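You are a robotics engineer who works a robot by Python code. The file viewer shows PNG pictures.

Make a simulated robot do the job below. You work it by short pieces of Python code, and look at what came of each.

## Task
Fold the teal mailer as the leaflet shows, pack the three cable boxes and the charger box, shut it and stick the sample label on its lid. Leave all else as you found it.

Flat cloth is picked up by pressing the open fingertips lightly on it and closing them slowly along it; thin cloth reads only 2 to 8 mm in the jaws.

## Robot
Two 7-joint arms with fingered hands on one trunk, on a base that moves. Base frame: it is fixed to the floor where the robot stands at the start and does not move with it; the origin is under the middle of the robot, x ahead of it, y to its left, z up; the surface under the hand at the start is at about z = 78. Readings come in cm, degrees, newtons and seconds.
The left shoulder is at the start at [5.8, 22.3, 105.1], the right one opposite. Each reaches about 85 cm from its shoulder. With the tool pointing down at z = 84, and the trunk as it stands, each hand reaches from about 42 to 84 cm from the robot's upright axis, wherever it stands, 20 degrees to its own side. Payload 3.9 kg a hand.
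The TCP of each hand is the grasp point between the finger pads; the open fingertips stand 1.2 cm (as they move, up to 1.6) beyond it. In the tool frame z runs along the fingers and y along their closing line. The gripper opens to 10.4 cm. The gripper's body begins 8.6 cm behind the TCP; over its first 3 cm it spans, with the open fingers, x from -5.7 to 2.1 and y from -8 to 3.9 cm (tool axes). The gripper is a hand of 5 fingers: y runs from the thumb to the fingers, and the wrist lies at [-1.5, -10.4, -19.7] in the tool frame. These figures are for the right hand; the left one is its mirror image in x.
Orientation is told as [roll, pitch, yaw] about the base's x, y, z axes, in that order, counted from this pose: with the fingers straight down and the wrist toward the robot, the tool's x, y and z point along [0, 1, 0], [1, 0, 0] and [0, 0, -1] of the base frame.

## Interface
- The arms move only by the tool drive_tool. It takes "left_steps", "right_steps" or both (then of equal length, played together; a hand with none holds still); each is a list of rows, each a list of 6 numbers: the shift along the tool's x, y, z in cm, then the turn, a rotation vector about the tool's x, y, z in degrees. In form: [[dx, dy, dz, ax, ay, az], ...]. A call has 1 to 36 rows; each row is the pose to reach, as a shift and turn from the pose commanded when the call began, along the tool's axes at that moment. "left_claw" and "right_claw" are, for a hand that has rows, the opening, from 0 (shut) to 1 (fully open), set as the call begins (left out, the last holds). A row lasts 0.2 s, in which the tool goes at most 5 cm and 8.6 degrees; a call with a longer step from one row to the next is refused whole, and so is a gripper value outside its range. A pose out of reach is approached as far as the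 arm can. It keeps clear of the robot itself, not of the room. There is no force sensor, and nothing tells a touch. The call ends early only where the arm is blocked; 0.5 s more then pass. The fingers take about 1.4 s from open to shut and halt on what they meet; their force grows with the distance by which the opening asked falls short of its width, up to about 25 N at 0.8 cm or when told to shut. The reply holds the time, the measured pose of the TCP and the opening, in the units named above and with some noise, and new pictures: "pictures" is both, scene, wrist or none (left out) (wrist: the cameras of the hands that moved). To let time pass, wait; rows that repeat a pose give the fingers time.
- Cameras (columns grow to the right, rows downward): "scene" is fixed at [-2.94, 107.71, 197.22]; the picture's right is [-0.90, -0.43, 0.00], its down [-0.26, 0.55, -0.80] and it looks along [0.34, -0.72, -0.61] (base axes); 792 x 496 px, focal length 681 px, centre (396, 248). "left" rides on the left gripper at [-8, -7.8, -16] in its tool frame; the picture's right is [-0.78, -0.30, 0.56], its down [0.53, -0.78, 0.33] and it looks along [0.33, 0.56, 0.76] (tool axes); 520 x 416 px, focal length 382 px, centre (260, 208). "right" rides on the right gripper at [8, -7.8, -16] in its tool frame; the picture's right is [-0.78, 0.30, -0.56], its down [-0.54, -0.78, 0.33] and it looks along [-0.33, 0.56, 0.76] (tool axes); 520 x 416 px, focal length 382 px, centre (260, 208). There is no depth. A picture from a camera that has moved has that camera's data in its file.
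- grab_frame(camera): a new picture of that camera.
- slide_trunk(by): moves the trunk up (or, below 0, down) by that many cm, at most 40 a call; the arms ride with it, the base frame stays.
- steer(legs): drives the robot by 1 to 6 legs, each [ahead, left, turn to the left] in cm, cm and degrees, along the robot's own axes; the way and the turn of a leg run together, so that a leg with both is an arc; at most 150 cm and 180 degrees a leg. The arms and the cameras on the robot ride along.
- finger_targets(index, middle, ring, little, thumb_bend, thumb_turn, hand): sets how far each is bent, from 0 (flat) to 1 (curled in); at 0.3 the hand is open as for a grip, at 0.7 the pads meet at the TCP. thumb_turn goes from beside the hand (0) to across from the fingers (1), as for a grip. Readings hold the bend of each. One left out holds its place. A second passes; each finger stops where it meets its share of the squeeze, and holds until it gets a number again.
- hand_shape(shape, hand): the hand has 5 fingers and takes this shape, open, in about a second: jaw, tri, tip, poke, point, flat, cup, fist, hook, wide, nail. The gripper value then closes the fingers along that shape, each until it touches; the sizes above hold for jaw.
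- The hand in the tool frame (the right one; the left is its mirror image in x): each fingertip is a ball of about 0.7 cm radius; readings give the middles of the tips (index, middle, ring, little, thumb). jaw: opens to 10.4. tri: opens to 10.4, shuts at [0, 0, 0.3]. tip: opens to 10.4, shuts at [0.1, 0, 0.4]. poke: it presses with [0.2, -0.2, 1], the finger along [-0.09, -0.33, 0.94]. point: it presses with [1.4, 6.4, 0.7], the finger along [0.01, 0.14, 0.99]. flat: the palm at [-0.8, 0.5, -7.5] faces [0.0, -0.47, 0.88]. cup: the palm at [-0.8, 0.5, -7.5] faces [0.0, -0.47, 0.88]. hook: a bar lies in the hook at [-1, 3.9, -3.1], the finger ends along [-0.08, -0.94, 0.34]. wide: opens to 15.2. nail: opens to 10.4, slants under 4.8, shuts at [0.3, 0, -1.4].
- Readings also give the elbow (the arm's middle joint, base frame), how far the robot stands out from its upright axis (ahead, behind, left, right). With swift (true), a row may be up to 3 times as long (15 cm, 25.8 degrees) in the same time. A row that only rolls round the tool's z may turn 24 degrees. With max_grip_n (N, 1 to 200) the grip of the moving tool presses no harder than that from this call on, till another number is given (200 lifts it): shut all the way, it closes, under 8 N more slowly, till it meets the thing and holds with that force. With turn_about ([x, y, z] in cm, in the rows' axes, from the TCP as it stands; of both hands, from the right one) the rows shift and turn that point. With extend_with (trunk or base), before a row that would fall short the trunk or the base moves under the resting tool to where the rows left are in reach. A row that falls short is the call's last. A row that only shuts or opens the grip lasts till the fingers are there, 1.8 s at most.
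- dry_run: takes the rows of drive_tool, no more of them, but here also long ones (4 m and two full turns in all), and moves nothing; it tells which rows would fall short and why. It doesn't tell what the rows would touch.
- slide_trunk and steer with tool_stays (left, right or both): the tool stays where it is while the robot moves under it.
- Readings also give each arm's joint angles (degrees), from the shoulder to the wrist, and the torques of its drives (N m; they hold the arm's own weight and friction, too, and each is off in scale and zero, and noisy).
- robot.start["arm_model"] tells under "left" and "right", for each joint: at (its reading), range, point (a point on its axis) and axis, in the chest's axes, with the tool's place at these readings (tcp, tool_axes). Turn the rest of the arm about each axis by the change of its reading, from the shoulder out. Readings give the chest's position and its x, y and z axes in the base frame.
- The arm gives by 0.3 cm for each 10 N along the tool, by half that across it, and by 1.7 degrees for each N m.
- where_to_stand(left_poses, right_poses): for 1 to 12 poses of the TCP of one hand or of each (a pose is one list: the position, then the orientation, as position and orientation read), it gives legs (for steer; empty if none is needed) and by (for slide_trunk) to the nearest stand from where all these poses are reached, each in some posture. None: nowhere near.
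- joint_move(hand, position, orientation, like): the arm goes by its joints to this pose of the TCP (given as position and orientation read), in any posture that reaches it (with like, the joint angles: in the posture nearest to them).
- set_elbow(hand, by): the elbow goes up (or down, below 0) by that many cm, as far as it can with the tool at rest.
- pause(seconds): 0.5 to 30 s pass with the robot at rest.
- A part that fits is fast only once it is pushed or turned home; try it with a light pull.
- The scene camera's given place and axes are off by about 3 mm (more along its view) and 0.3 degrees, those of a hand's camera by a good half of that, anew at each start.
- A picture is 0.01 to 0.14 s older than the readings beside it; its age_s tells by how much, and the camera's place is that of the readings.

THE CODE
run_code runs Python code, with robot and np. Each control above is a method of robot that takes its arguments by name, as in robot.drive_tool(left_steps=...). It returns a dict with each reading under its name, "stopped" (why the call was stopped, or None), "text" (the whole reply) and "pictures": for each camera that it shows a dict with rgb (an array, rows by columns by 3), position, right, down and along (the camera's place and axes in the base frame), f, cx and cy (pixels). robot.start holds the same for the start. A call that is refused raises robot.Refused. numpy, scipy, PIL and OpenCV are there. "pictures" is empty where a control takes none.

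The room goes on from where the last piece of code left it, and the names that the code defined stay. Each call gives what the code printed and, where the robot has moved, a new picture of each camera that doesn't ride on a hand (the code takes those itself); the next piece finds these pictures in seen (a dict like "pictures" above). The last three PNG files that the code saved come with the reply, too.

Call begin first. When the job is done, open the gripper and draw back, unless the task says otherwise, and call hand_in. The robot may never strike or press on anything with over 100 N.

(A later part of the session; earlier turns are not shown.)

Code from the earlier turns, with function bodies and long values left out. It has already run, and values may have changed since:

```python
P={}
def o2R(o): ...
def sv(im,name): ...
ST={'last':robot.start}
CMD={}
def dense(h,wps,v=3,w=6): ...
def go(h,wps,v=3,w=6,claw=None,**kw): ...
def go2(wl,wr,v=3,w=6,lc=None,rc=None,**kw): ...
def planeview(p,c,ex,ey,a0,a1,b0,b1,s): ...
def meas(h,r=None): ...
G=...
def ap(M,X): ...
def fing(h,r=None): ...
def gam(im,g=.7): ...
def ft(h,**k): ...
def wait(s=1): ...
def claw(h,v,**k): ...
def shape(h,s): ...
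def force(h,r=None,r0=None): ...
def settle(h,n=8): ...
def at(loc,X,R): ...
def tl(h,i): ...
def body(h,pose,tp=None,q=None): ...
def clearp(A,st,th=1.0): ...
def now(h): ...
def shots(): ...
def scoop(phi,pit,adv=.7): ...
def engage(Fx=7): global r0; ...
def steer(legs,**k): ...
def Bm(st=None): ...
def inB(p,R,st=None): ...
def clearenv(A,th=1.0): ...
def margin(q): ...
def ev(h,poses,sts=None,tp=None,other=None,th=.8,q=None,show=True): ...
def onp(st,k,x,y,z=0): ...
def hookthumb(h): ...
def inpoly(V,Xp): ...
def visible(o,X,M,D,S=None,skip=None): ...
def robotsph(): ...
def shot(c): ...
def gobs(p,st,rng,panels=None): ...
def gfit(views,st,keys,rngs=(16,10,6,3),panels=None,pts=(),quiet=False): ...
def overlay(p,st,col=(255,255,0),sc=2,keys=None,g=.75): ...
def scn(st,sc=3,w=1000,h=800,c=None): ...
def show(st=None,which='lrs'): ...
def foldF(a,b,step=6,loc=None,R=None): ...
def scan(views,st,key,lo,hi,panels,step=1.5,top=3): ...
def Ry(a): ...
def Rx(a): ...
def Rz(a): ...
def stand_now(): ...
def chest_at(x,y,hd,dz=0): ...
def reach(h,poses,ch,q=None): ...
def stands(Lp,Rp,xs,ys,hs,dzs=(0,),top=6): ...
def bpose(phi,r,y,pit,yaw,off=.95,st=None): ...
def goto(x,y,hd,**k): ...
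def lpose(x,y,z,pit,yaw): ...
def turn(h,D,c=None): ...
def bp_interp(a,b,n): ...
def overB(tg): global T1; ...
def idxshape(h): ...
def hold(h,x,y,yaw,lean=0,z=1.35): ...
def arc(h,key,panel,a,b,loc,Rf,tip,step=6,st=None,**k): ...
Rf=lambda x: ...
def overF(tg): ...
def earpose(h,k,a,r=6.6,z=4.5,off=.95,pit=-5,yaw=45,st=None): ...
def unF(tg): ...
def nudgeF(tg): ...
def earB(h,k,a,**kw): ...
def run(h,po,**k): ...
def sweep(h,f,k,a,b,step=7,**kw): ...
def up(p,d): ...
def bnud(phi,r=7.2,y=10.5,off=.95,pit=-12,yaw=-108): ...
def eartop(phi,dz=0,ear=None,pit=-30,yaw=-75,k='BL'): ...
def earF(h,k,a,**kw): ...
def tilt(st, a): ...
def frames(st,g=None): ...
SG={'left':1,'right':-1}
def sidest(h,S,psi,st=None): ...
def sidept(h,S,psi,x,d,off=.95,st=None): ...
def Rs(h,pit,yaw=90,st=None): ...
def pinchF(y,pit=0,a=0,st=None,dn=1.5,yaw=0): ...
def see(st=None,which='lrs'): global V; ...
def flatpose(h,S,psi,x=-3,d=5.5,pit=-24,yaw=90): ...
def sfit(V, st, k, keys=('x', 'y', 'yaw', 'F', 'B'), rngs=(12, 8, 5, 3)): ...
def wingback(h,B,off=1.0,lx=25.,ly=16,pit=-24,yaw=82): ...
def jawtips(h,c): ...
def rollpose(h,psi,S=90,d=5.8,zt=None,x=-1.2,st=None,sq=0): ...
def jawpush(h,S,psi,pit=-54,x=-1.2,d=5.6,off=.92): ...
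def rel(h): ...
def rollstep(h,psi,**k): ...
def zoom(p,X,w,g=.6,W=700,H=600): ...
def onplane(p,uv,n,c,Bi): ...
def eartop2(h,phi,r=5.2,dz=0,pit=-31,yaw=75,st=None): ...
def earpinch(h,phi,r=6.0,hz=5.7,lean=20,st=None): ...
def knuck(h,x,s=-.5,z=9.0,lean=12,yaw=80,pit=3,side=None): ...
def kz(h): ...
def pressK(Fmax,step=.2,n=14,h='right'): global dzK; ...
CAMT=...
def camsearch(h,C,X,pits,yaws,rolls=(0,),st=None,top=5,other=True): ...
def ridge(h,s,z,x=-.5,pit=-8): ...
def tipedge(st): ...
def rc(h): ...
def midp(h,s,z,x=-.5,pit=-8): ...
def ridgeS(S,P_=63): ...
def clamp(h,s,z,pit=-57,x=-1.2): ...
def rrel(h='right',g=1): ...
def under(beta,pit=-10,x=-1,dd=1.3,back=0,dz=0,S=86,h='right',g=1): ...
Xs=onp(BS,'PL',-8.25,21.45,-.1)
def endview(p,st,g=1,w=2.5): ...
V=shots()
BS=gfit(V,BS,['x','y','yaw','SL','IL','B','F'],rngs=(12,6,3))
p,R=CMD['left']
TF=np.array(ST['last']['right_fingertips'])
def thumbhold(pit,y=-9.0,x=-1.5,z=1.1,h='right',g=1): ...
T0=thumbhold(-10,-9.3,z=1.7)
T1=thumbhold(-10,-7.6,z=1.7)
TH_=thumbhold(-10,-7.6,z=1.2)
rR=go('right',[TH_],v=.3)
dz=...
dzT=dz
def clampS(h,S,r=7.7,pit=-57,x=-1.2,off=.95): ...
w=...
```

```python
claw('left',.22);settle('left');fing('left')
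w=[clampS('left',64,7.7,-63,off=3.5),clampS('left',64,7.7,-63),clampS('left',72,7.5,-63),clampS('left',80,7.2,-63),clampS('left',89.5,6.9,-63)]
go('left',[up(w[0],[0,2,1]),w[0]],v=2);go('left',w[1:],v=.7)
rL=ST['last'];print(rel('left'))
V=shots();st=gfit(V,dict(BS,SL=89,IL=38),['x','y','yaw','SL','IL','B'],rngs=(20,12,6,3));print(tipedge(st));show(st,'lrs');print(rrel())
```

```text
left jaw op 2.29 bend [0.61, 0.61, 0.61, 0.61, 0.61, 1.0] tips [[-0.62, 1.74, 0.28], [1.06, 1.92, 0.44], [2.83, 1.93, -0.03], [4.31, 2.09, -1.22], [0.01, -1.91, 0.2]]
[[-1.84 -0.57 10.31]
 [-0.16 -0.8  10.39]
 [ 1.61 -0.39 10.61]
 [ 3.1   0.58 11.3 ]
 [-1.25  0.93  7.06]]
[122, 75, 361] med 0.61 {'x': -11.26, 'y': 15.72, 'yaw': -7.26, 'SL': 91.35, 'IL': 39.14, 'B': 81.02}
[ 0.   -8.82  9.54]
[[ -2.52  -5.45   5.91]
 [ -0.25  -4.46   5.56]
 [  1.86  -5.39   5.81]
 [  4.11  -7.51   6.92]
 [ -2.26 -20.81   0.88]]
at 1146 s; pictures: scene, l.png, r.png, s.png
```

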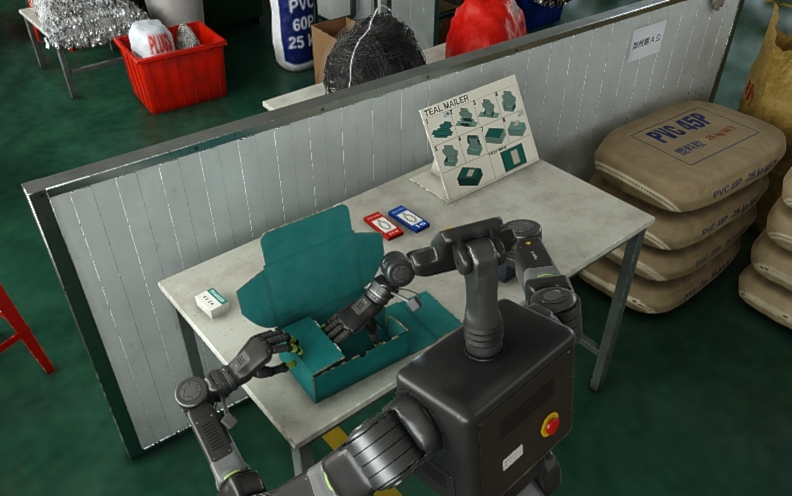

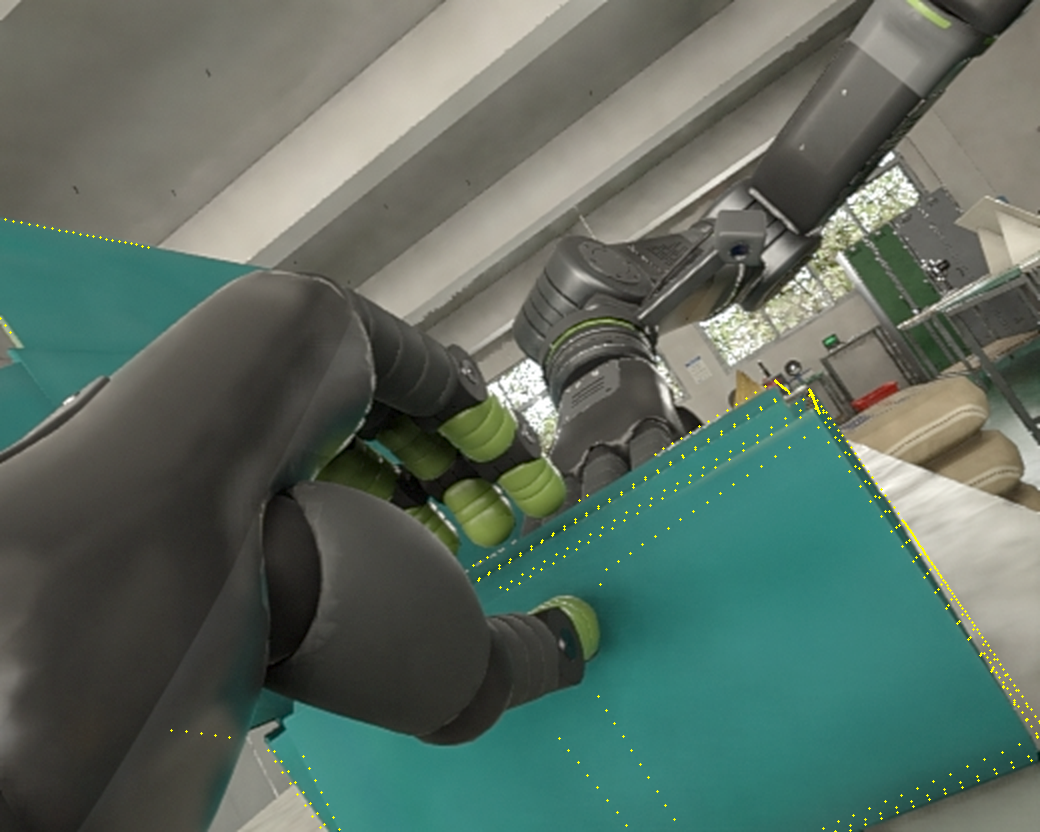

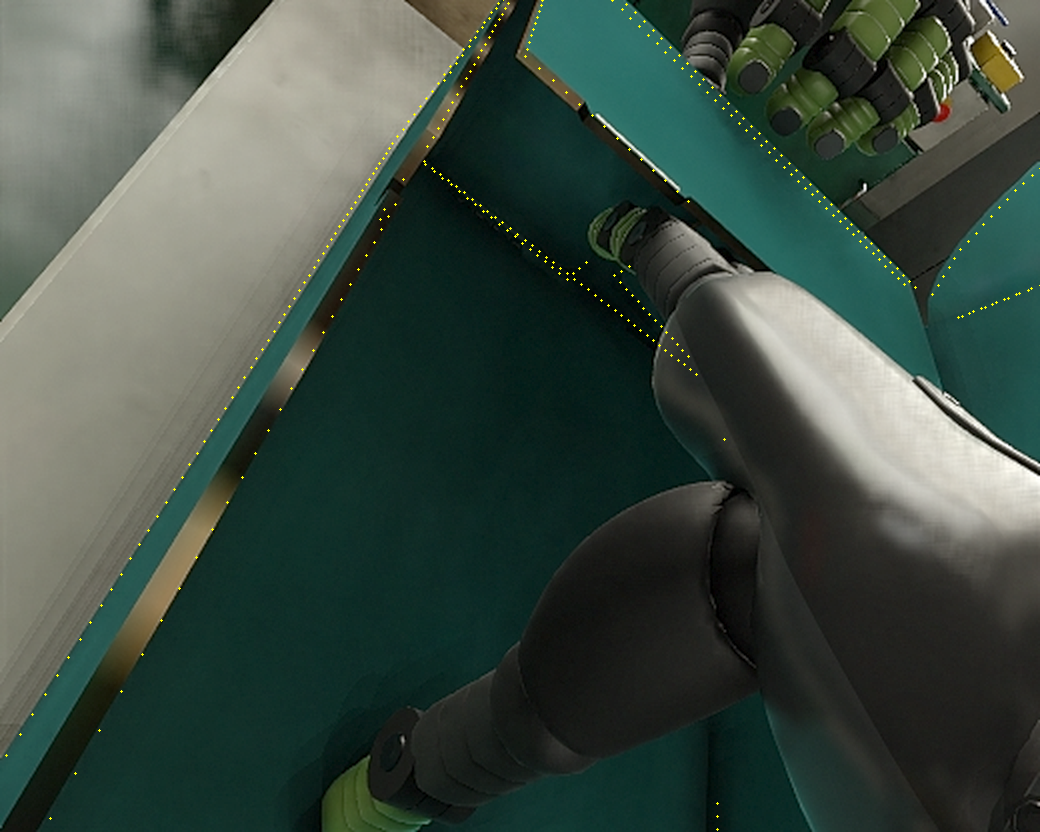

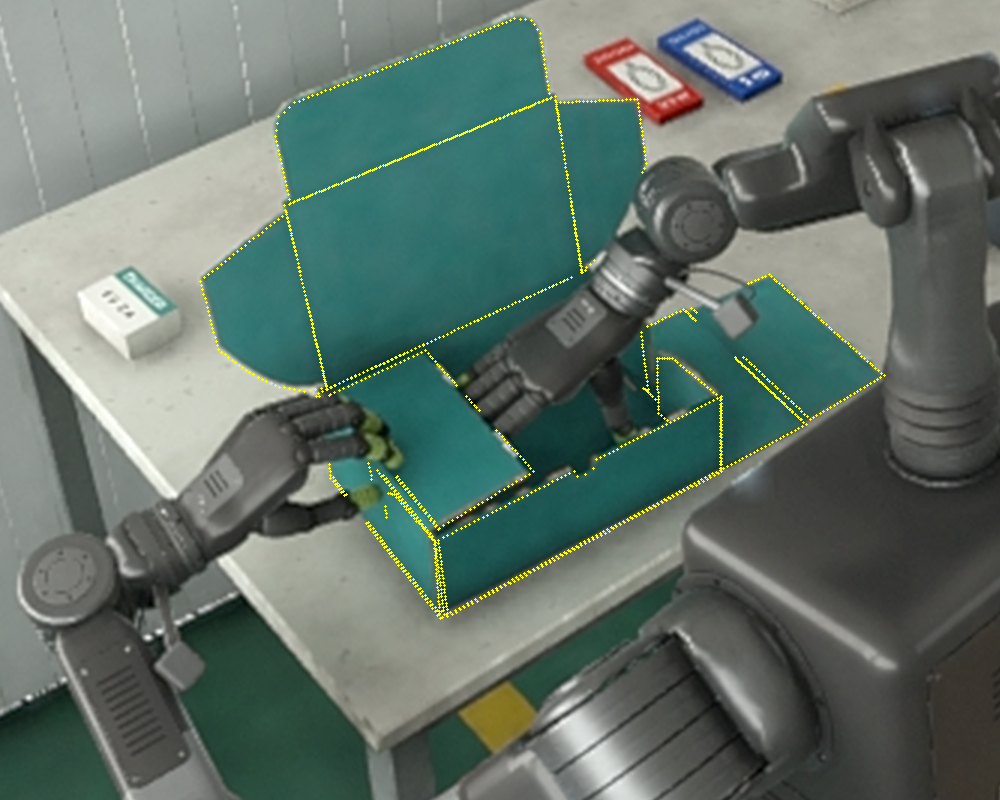

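```python
C2=up(clampS('left',89.5,6.9,-63),[0,-.12,0])
rL=go('left',[up(C2,-.3)],v=.3)
for dz in np.arange(.55,3.0,.25):
    go('left',[up(C2,-dz)]);f=force('left',None,rL);t=rel('left');print('%.2f'%dz,t[0],t[1],t[2],t[4],f)
    if f[2]>21: break
dzC=dz
V=shots();st=gfit(V,dict(st,PL=80,IL=5),['x','y','yaw','SL','IL','B'],rngs=(12,6,3));print(tipedge(st));show(st,'lr');fing('left')
```

```text
0.55 [-1.7  -0.4   9.84] [-0.02 -0.63  9.92] [ 1.75 -0.22 10.14] [-1.03  1.21  6.61] [0.72 0.79 0.76]
0.80 [-1.81 -0.74  9.65] [-0.05 -0.8   9.64] [ 1.61 -0.36  9.82] [-1.21  1.13  6.19] [ 1.31 -0.25  2.31]
1.05 [-1.69 -0.7   9.57] [ 0.08 -0.73  9.59] [ 1.7  -0.28  9.66] [-1.13  1.12  6.43] [0.92 0.55 4.74]
1.30 [-1.85 -0.74  9.57] [-0.03 -0.72  9.59] [ 1.57 -0.32  9.54] [-1.26  1.18  6.33] [-0.02  1.39  7.31]
1.55 [-1.88 -0.69  9.61] [-0.02 -0.64  9.63] [ 1.55 -0.27  9.6 ] [-1.2   1.27  6.31] [0.45 1.55 9.98]
1.80 [-1.79 -0.72  9.52] [ 0.07 -0.71  9.62] [ 1.64 -0.29  9.52] [-1.16  1.13  6.26] [ 0.51  0.64 12.45]
2.05 [-1.91 -0.7   9.52] [-0.06 -0.82  9.6 ] [ 1.48 -0.36  9.62] [-1.21  1.14  6.27] [ 1.9   2.17 15.59]
2.30 [-1.74 -0.74  9.42] [ 0.12 -0.93  9.52] [ 1.64 -0.43  9.35] [-1.06  1.13  6.22] [ 1.82  1.7  18.07]
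2.55 [-1.72 -0.69  9.52] [ 0.04 -0.84  9.58] [ 1.56 -0.27  9.75] [-1.11  1.33  6.39] [ 0.63  3.9  19.93]
2.80 [-1.74 -0.77  9.37] [ 0.08 -0.81  9.49] [ 1.62 -0.4   9.46] [-1.08  1.27  6.13] [ 2.13  1.88 22.26]
[119, 70, 362] med 0.39 {'x': -11.18, 'y': 15.72, 'yaw': -7.6, 'SL': 90.51, 'IL': 4.32, 'B': 81.35}
[ 0.   -8.83  9.52]
left jaw op 2.87 bend [0.55, 0.54, 0.57, 0.65, 0.63, 1.0] tips [[-0.61, 2.6, 0.44], [1.21, 2.7, 0.44], [2.75, 2.48, 0.09], [4.3, 1.64, -1.21], [0.0, -1.21, 0.02]]
at 1153 s; pictures: scene, l.png, r.png
```

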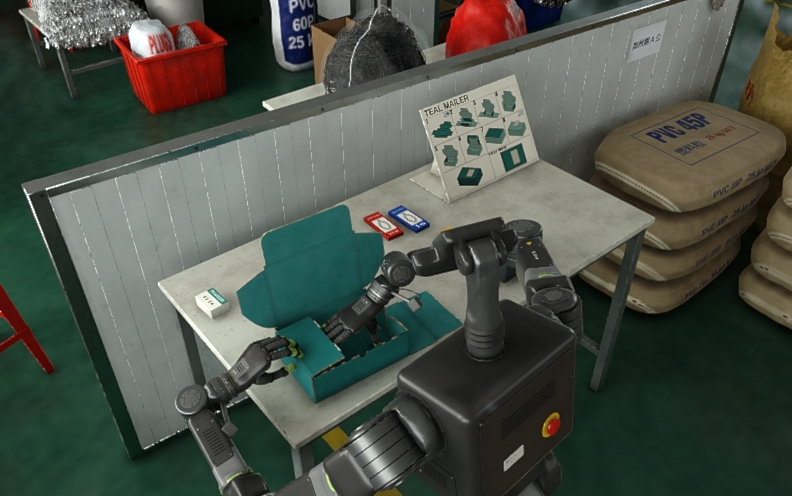

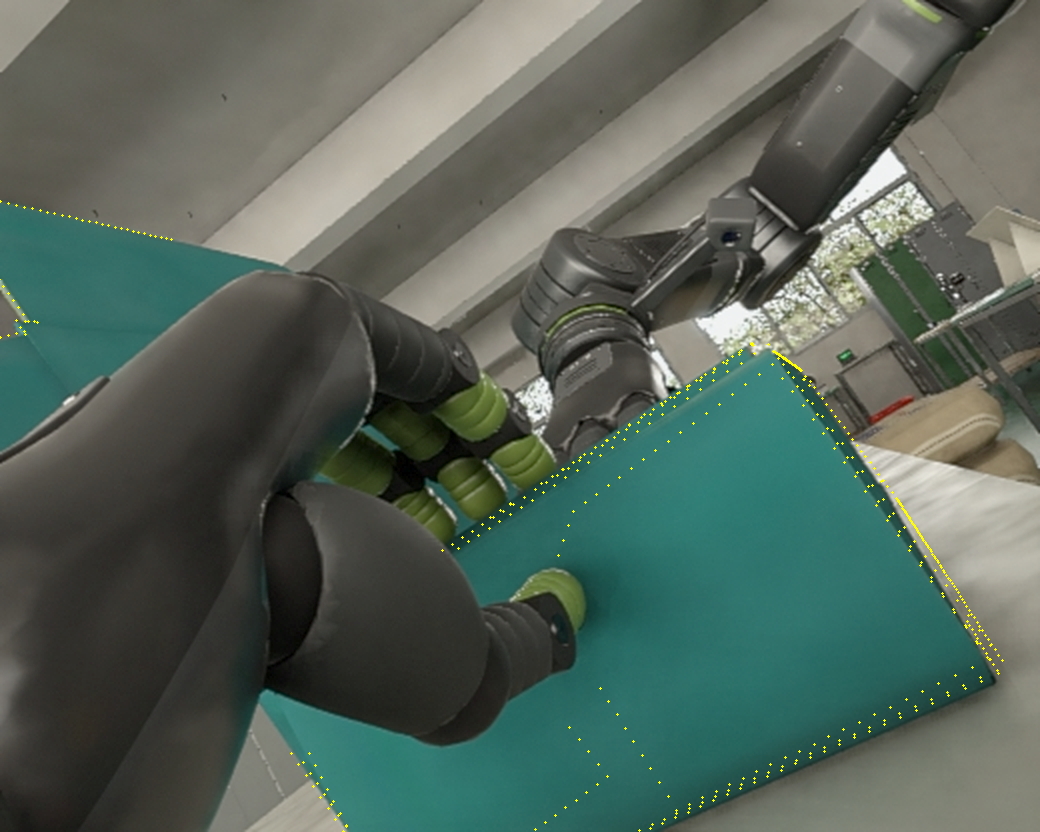

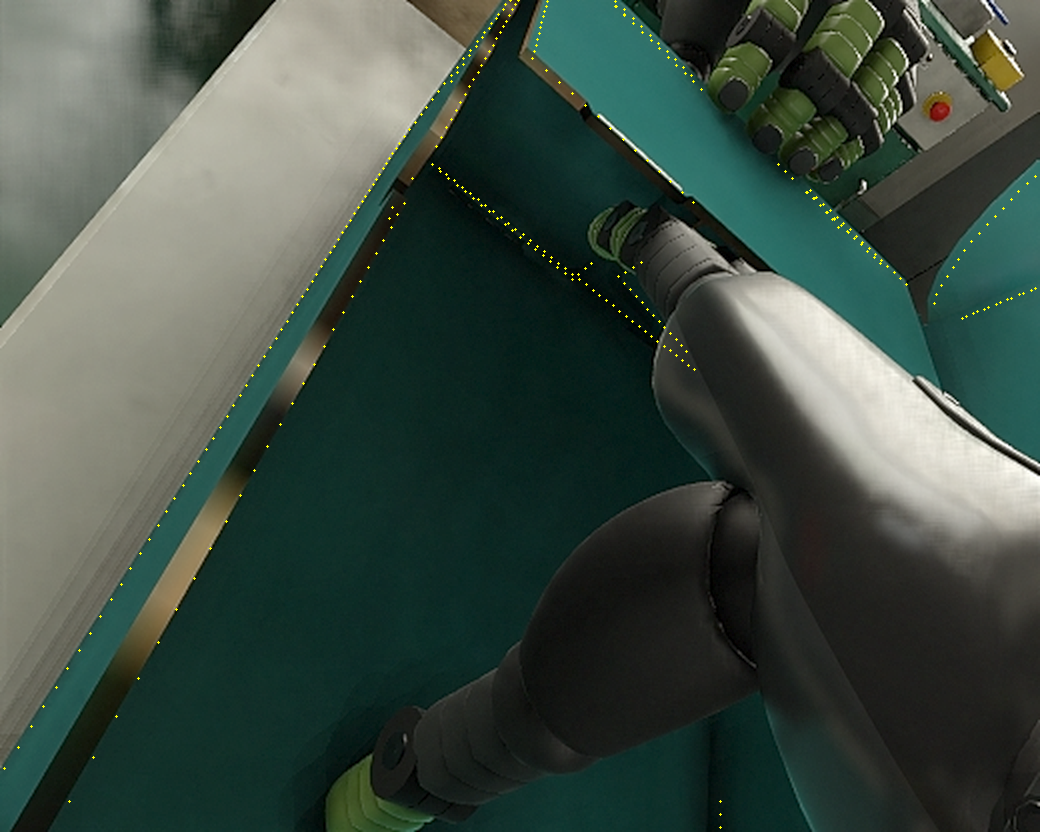

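```python
go('left',[up(C2,-2.45)])
for pit in (-15,-20,-25,-29):
    go('right',[up(thumbhold(pit,-7.6,z=1.2),-dzT)],v=.6,w=2);t=rel('left');print(pit,rrel()[1],rrel()[4],t[1],force('left',None,rL))
V=shots();st=gfit(V,dict(st,PL=62,IL=5),['x','y','yaw','SL','IL','B'],rngs=(20,12,6,3));print(tipedge(st));show(st,'lrs')
```

```text
-15 [-0.19 -4.73  7.06] [ -2.16 -20.87   0.68] [ 0.04 -1.08  9.55] [ 2.22 -0.41 17.83]
-20 [-0.36 -5.44  8.53] [ -2.31 -20.97   0.9 ] [ 0.04 -1.07  9.58] [ 2.76 -0.4  18.08]
-25 [-0.33 -6.24  9.48] [ -2.29 -20.95   0.83] [-0.01 -0.85  9.65] [ 2.67 -0.1  18.85]
-29 [-0.27 -7.09 10.23] [ -2.19 -21.16   1.01] [-0.01 -0.84  9.65] [ 2.75  2.06 18.36]
[126, 132, 363] med 0.48 {'x': -11.15, 'y': 15.78, 'yaw': -7.59, 'SL': 92.92, 'IL': 3.52, 'B': 81.64}
[ 0.   -8.54 11.93]
at 1158 s; pictures: scene, l.png, r.png, s.png
```

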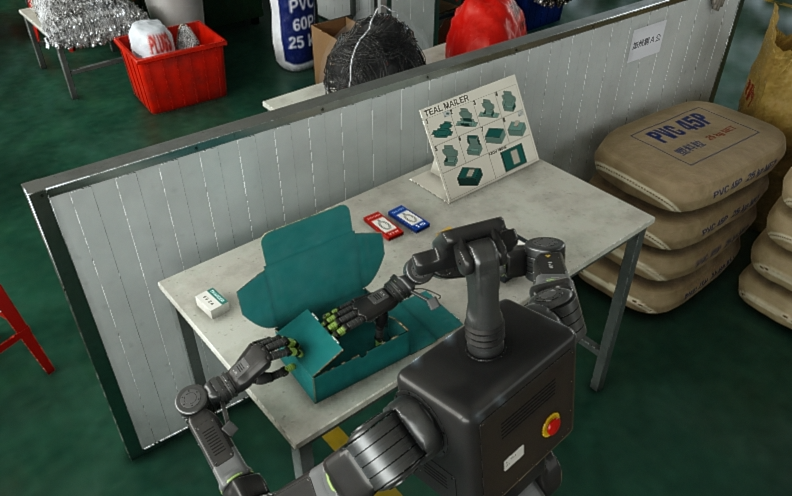

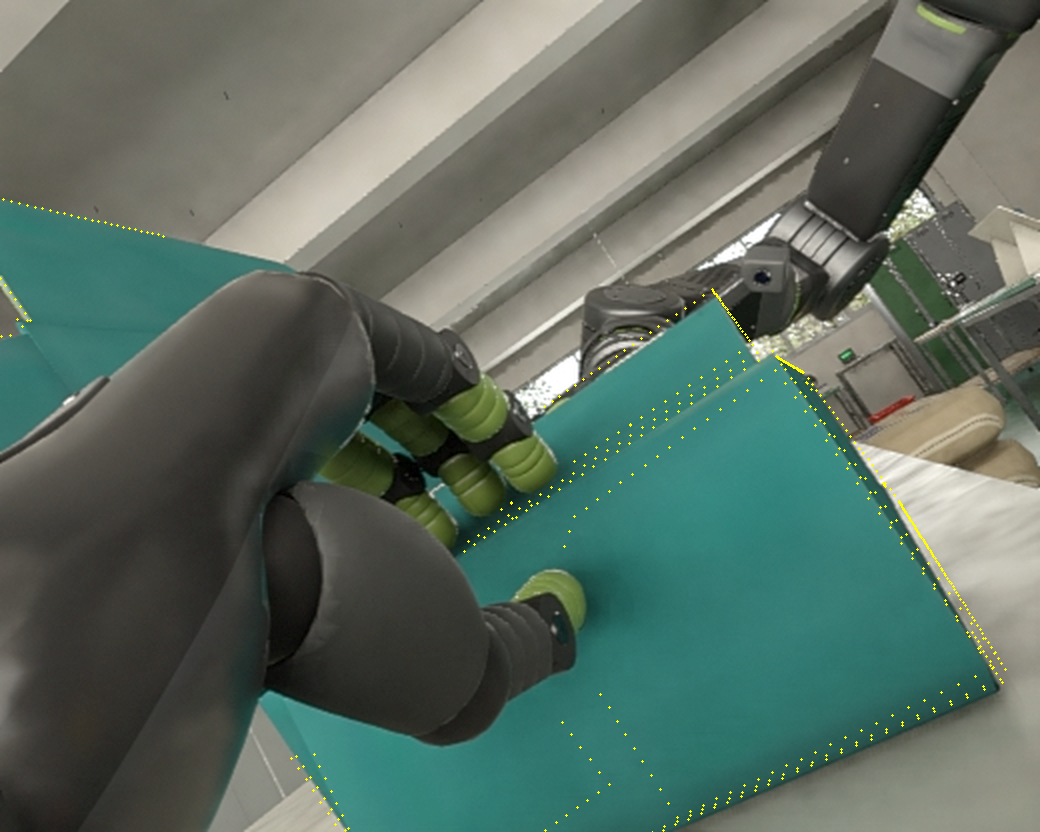

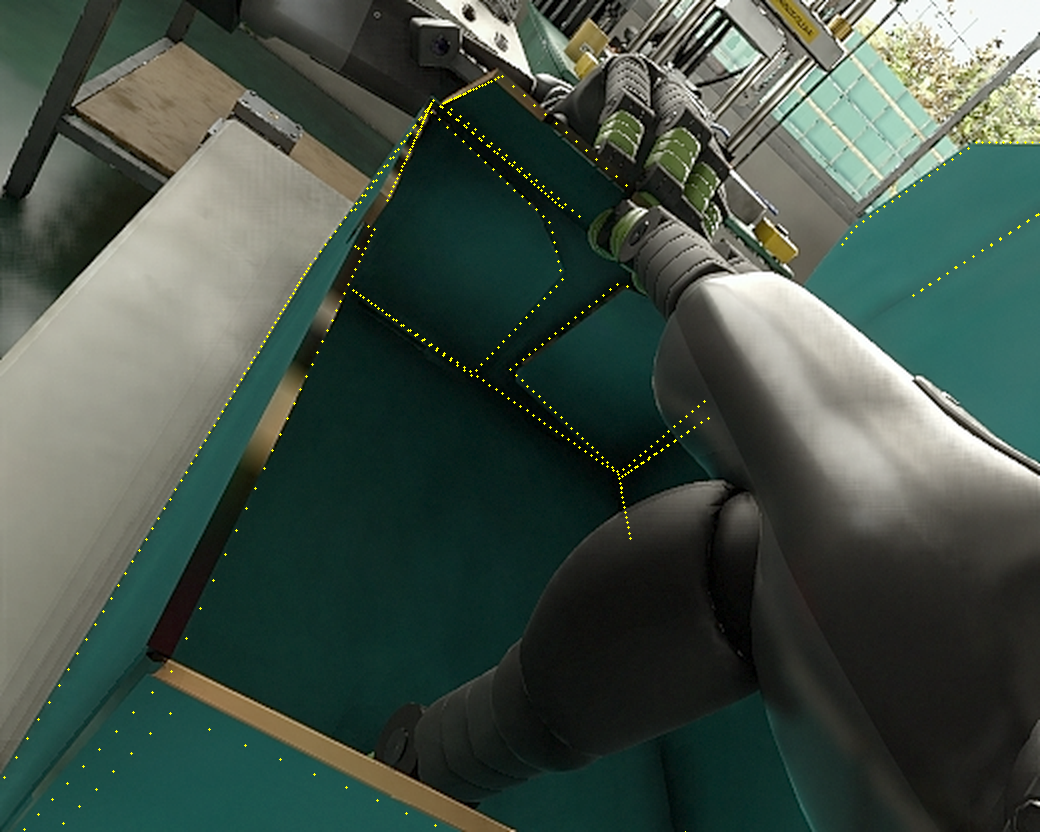

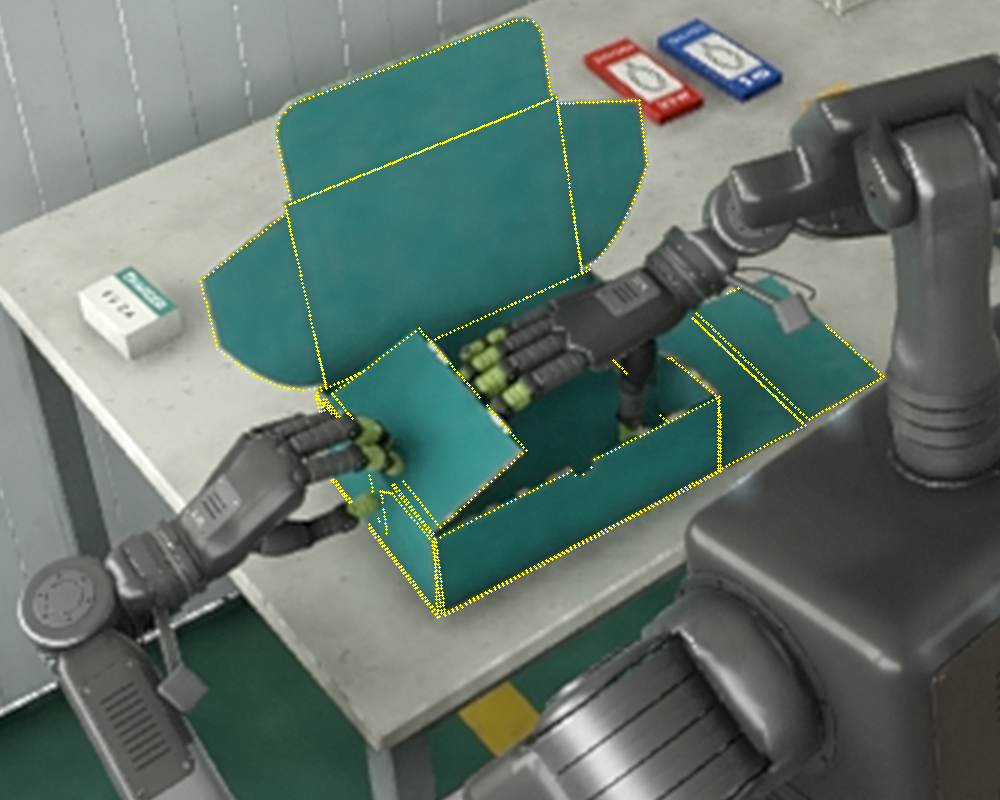

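```python
go2([up(C2,-1.7),up(C2,-.9),up(C2,.4)],[up(thumbhold(p_,-7.6,z=1.2),-dzT) for p_ in (-22,-15,-10)],v=.6,w=2.5)
go('left',[up(clampS('left',82,7.9,-63),.5),up(clampS('left',72,8.3,-63),.7),up(clampS('left',62,8.3,-63,off=2),1),up(clampS('left',62,8.3,-63,off=5),3)],v=1)
R=o2R([0,-40,-30]);Xs=onp(BS,'PL',-8.25,21.45,-.1);p=Xs+[-10,4,8]-R@CAMT['left'][0]
w=[(p+[0,5,7],R),(p,R)]
st=dict(st,SL=65,PL=55,IL=25)
for q_ in dense('left',w,3,8):
    c_=clearp(body('left',q_),st,1.)+clearenv(body('left',q_),1.5)
    if c_: print(c_)
go('left',w,w=8)
V=shots();BS=gfit(V,st,['x','y','yaw','SL','IL','B','F'],rngs=(30,20,12,6,3));sv(endview(P['left'],BS),'a.png');show(BS,'s')
```

```text
[88, 104, 313] med 0.53 {'x': -11.28, 'y': 15.73, 'yaw': -7.65, 'SL': 69.97, 'IL': 22.93, 'B': 80.68, 'F': 92.46}
at 1168 s; pictures: scene, a.png, s.png
```

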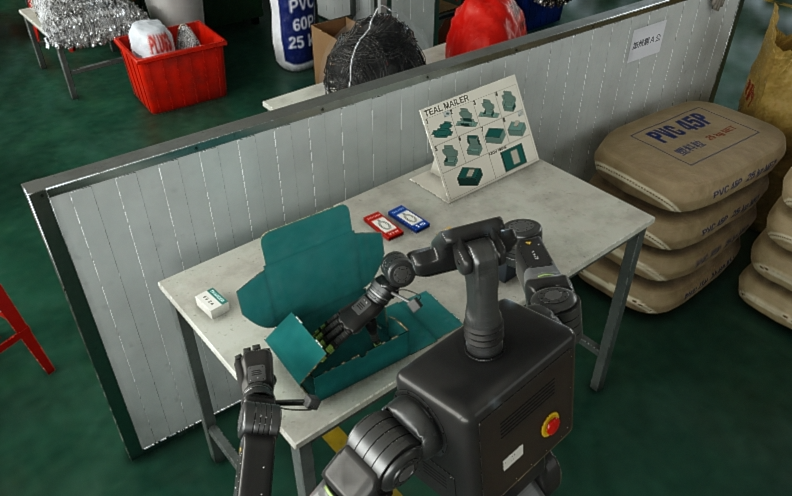

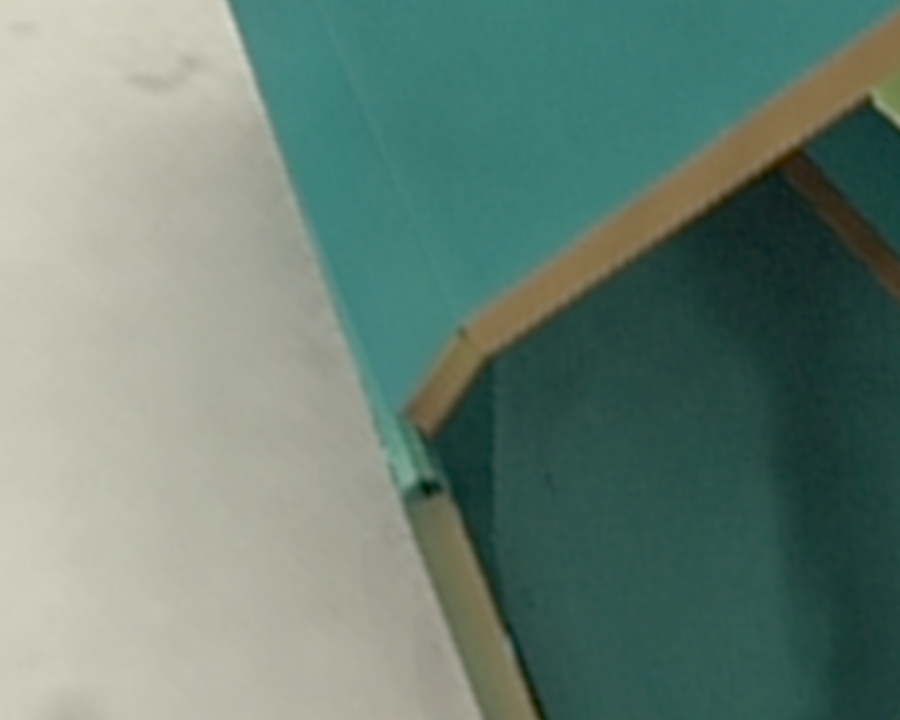

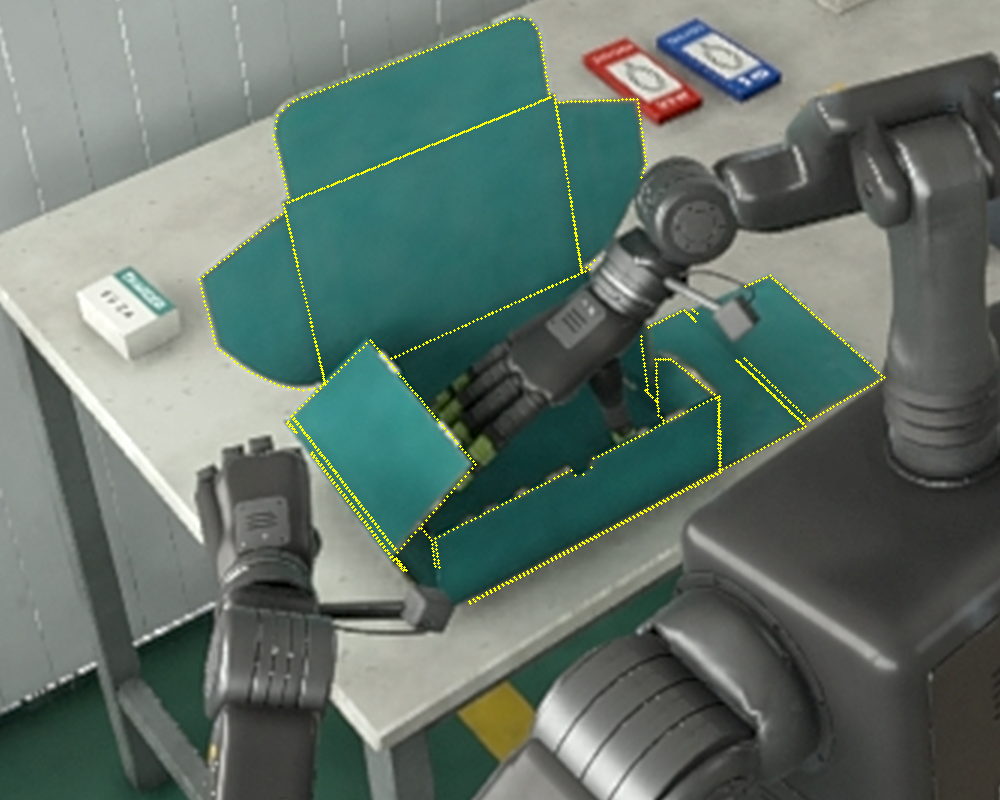

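```python
BS.update(PL=58,IL=20,SL=69)
p,R=CMD['left'];go('left',[(p+[0,6,6],R),(np.array([-10,46,14.]),Rs('left',-45,90))],v=3,w=8)
claw('left',.62,max_grip_n=25)
go('right',[up(TH_,.6),T0],v=1);go('right',[up(T0,[0,-1.5,13])],v=2.5)
shape('right','tri');claw('right',.3);settle('right')
V=shots();BS=gfit(V,BS,['x','y','yaw','SL','IL','B','F','BR','FR'],rngs=(12,6,3))
e0=earpinch('right',BS['B'])
w=[up(e0,[-2,0,7]),up(e0,[-1,0,3]),e0]
ev('right',w+[earpinch('right',91)],[BS]*3+[dict(BS,B=91)],None,now('left'),th=1.6)
go('right',w[:1],w=8);see(BS,'r')
```

```text
[151, 141, 418] med 0.53 {'x': -11.31, 'y': 15.8, 'yaw': -7.66, 'SL': 70.13, 'IL': 18.28, 'B': 80.77, 'F': 90.83, 'BR': 90.82, 'FR': 90.9}
  0 [ 93  59 -72 119  94 -62 -27] e=0.0 |   (34.1, 'index', 'middletip')
  1 [ 84  58 -69 118  88 -60 -29] e=0.0 |   (34.0, 'palm', 'middletip')
  2 [ 77  56 -67 116  85 -59 -31] e=0.0 | BR/middletip:1.5+ BR/indextip:1.4+  (33.9, 'palm', 'middletip')
  3 [ 71  60 -65 125  69 -54 -26] e=0.0 | BR/middletip:1.5+ BR/indextip:1.4+  (33.8, 'palm', 'middletip')
at 1182 s; pictures: scene, r.png
```

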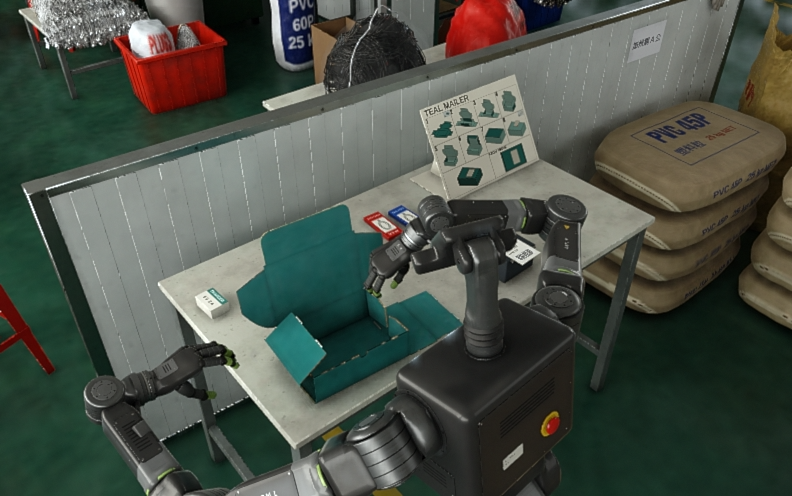

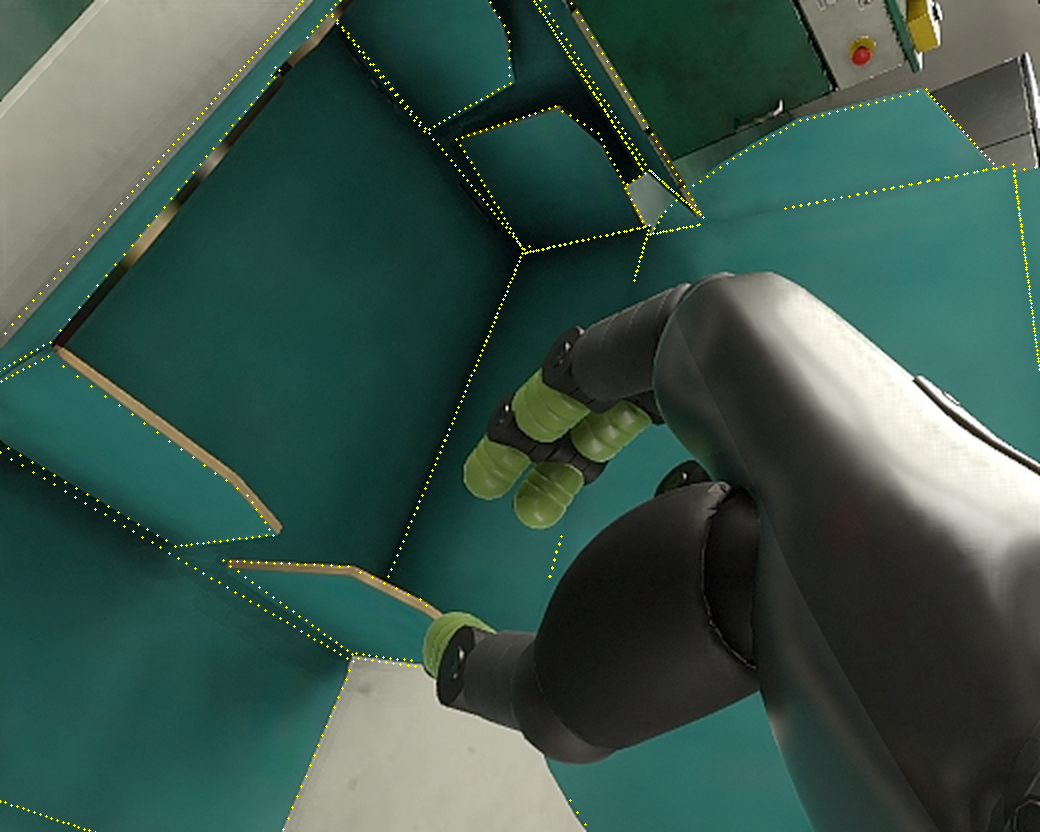

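```python
go('right',w[1:],v=1.5)
claw('right',0,max_grip_n=25);wait(.5)
rR=ST['last']
go('right',[earpinch('right',b) for b in (84,87,90,91)],v=.4,w=1.5)
E1=CMD['right']
for dz in (.2,.4,.6,.8):
    go('right',[up(E1,-dz)]);f=force('right',None,rR);print(dz,f,meas('right')[0]-CMD['right'][0])
    if f[2]>8: break
V=shots();BS=gfit(V,dict(BS,B=90),['x','y','yaw','SL','IL','B','F','BR'],rngs=(12,6,3))
PF=lambda psi: float(np.interp(psi,[0,78,130,155,170,180],[0,58,88,100,84,80]))
def sidest(h,S,psi,st=None):
    k='L' if h=='left' else 'R'
    return dict(st or BS,**{'S'+k:S,'P'+k:PF(psi),'I'+k:psi-PF(psi)})
w=[jawpush('left',66,78,-40,d=5.6,off=3),jawpush('left',69,78,-40,d=5.6)]
for psi in (85,100,120,140,160,180):
    po,c,pit=rollpose('left',psi);print(psi,round(c,2),round(pit),end=' ');ev('left',[po],sidest('left',90,psi),jawtips('left',c),now('right'),th=.6)
for S in (62,69,76,83):
    po,c,pit=rollpose('left',80,S=S);print(S,round(c,2),round(pit))
```

```text
0.2 [-2.02 -1.17  3.24] [0.04 0.21 0.13]
0.4 [-1.57 -0.24  3.43] [-0.01  0.23  0.12]
0.6 [-1.55 -0.33  5.55] [-0.02  0.23  0.31]
0.8 [-2.19 -1.55  9.35] [-0.02  0.26  0.48]
[244, 181, 416] med 0.61 {'x': -11.01, 'y': 15.73, 'yaw': -7.96, 'SL': 71.48, 'IL': 17.95, 'B': 92.88, 'F': 91.03, 'BR': 92.37}
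85 0.68 -33   0 [ 54  36 -35  91 115 -78 -62] e=0.0 | SL/thumbtip:0.3- IL/ringtip:0.5- IL/middletip:0.1- IL/indextip:0.2-  (13.2, 'index', 'palm')
100 0.64 -24   0 [ 59  37 -42  93 110 -77 -58] e=0.0 | SL/thumbtip:0.3- IL/ringtip:0.5- IL/middletip:0.1- IL/indextip:0.2-  (13.0, 'index', 'palm')
120 0.56 -12   0 [ 66  37 -50  95 103 -78 -51] e=0.0 | SL/thumbtip:0.3- IL/ringtip:0.5- IL/middletip:0.1- IL/indextip:0.2-  (12.8, 'index', 'palm')
140 0.44 -3   0 [ 70  37 -55  96  98 -80 -47] e=0.0 | SL/thumbtip:0.3- IL/ringtip:0.4- IL/middletip:0.1- IL/indextip:0.1-  (13.2, 'palm', 'palm')
160 0.29 3   0 [ 72  36 -59  96  94 -82 -45] e=0.0 | SL/thumbtip:0.3- IL/ringtip:0.4- IL/middletip:0.1- IL/indextip:0.1-  (13.2, 'palm', 'palm')
180 0.1 -2   0 [ 68  38 -55  95  97 -80 -50] e=0.0 | BL/ringtip:0.6+ BL/middletip:0.6+ FL/middletip:0.5+ FL/indextip:0.5+ SL/thumbtip:0.3- PL/little:0.5+ IL/little:0.4- IL/littletip:0.4- IL/indextip:0.2- IL/ringtip:0.3- IL/middle:0.6- IL/middletip:0.2-  (15.0, 'palm', 'palm')
62 0.52 -78
69 0.55 -66
76 0.59 -55
83 0.64 -45
at 1190 s; pictures: scene
```

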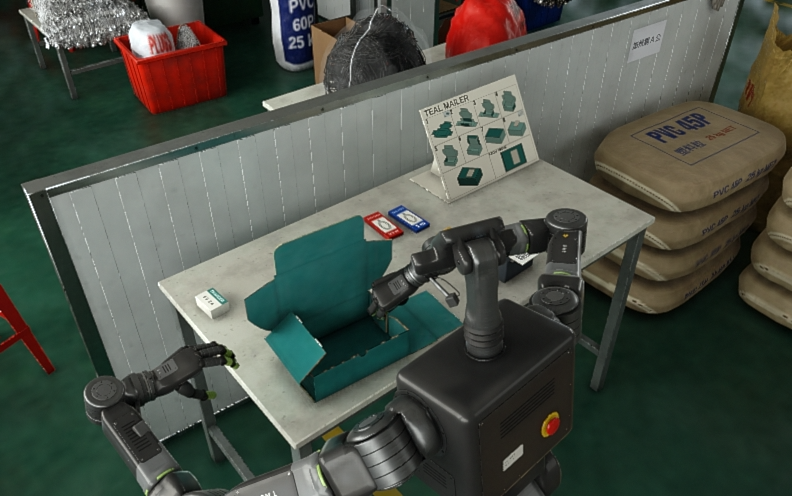

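```python
BSe=dict(BS,x=-11.31,y=15.8,yaw=-7.66,BR=90.8)
go('right',[earpinch('right',88.5,st=BSe)],v=.4,w=1.5)
V=shots();BS=gfit(V,dict(BS,B=89),['x','y','yaw','SL','IL','B','Lid','F','BR'],rngs=(12,6,3))
claw('left',.68);settle('left')
w=[jawpush('left',66,78,-50,d=5.6,off=3.5),jawpush('left',69,77,-50,d=5.6),jawpush('left',76,80,-46,d=5.6),jawpush('left',83,84,-38,d=5.7)]
ev('left',w,[BS,BS,sidest('left',76,80),sidest('left',83,84)],None,now('right'),th=.8)
go('left',w[:1],v=2);go('left',w[1:],v=.8,w=3)
rL=ST['last']
for psi in (90,100): rollstep('left',psi)
V=shots();st=gfit(V,sidest('left',89,100),['x','y','yaw','SL','IL','B','BR'],rngs=(20,12,6,3));show(st,'lrs')
```

```text
[219, 169, 409] med 0.59 {'x': -11.13, 'y': 15.77, 'yaw': -8.69, 'SL': 71.35, 'IL': 18.08, 'B': 86.63, 'Lid': -0.21, 'F': 93.07, 'BR': 94.24}
  0 [ 48  34 -20  81 128 -89 -71] e=0.0 |   (19.9, 'middletip', 'palm')
  1 [ 45  30 -18  81 123 -89 -71] e=0.0 | IL/middletip:0.5- IL/indextip:0.5-  (17.9, 'middletip', 'palm')
  2 [ 46  30 -20  84 119 -87 -68] e=0.0 | SL/thumbtip:0.6- IL/ringtip:0.6- IL/middletip:0.2- IL/indextip:0.2-  (16.4, 'middletip', 'palm')
  3 [ 49  32 -25  88 115 -84 -64] e=0.0 | SL/thumbtip:0.5- IL/ringtip:0.6- IL/middletip:0.2- IL/indextip:0.2-  (14.9, 'middletip', 'palm')
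90 c=0.67 op 7.24 mid [ 0.07 -6.5   9.82] idx [-1.7  -6.27  9.69] thumb [-1.06  1.07  5.56] err [ 0.11 -0.04  0.16]
100 c=0.64 op 5.54 mid [ 0.06 -5.84  8.41] idx [-1.67 -5.6   8.35] thumb [-1.15  0.65  5.76] err [0.18 0.21 0.12]
[179, 157, 391] med 0.56 {'x': -11.35, 'y': 15.62, 'yaw': -8.09, 'SL': 92.84, 'IL': 30.77, 'B': 86.1, 'BR': 93.07}
at 1201 s; pictures: scene, l.png, r.png, s.png
```

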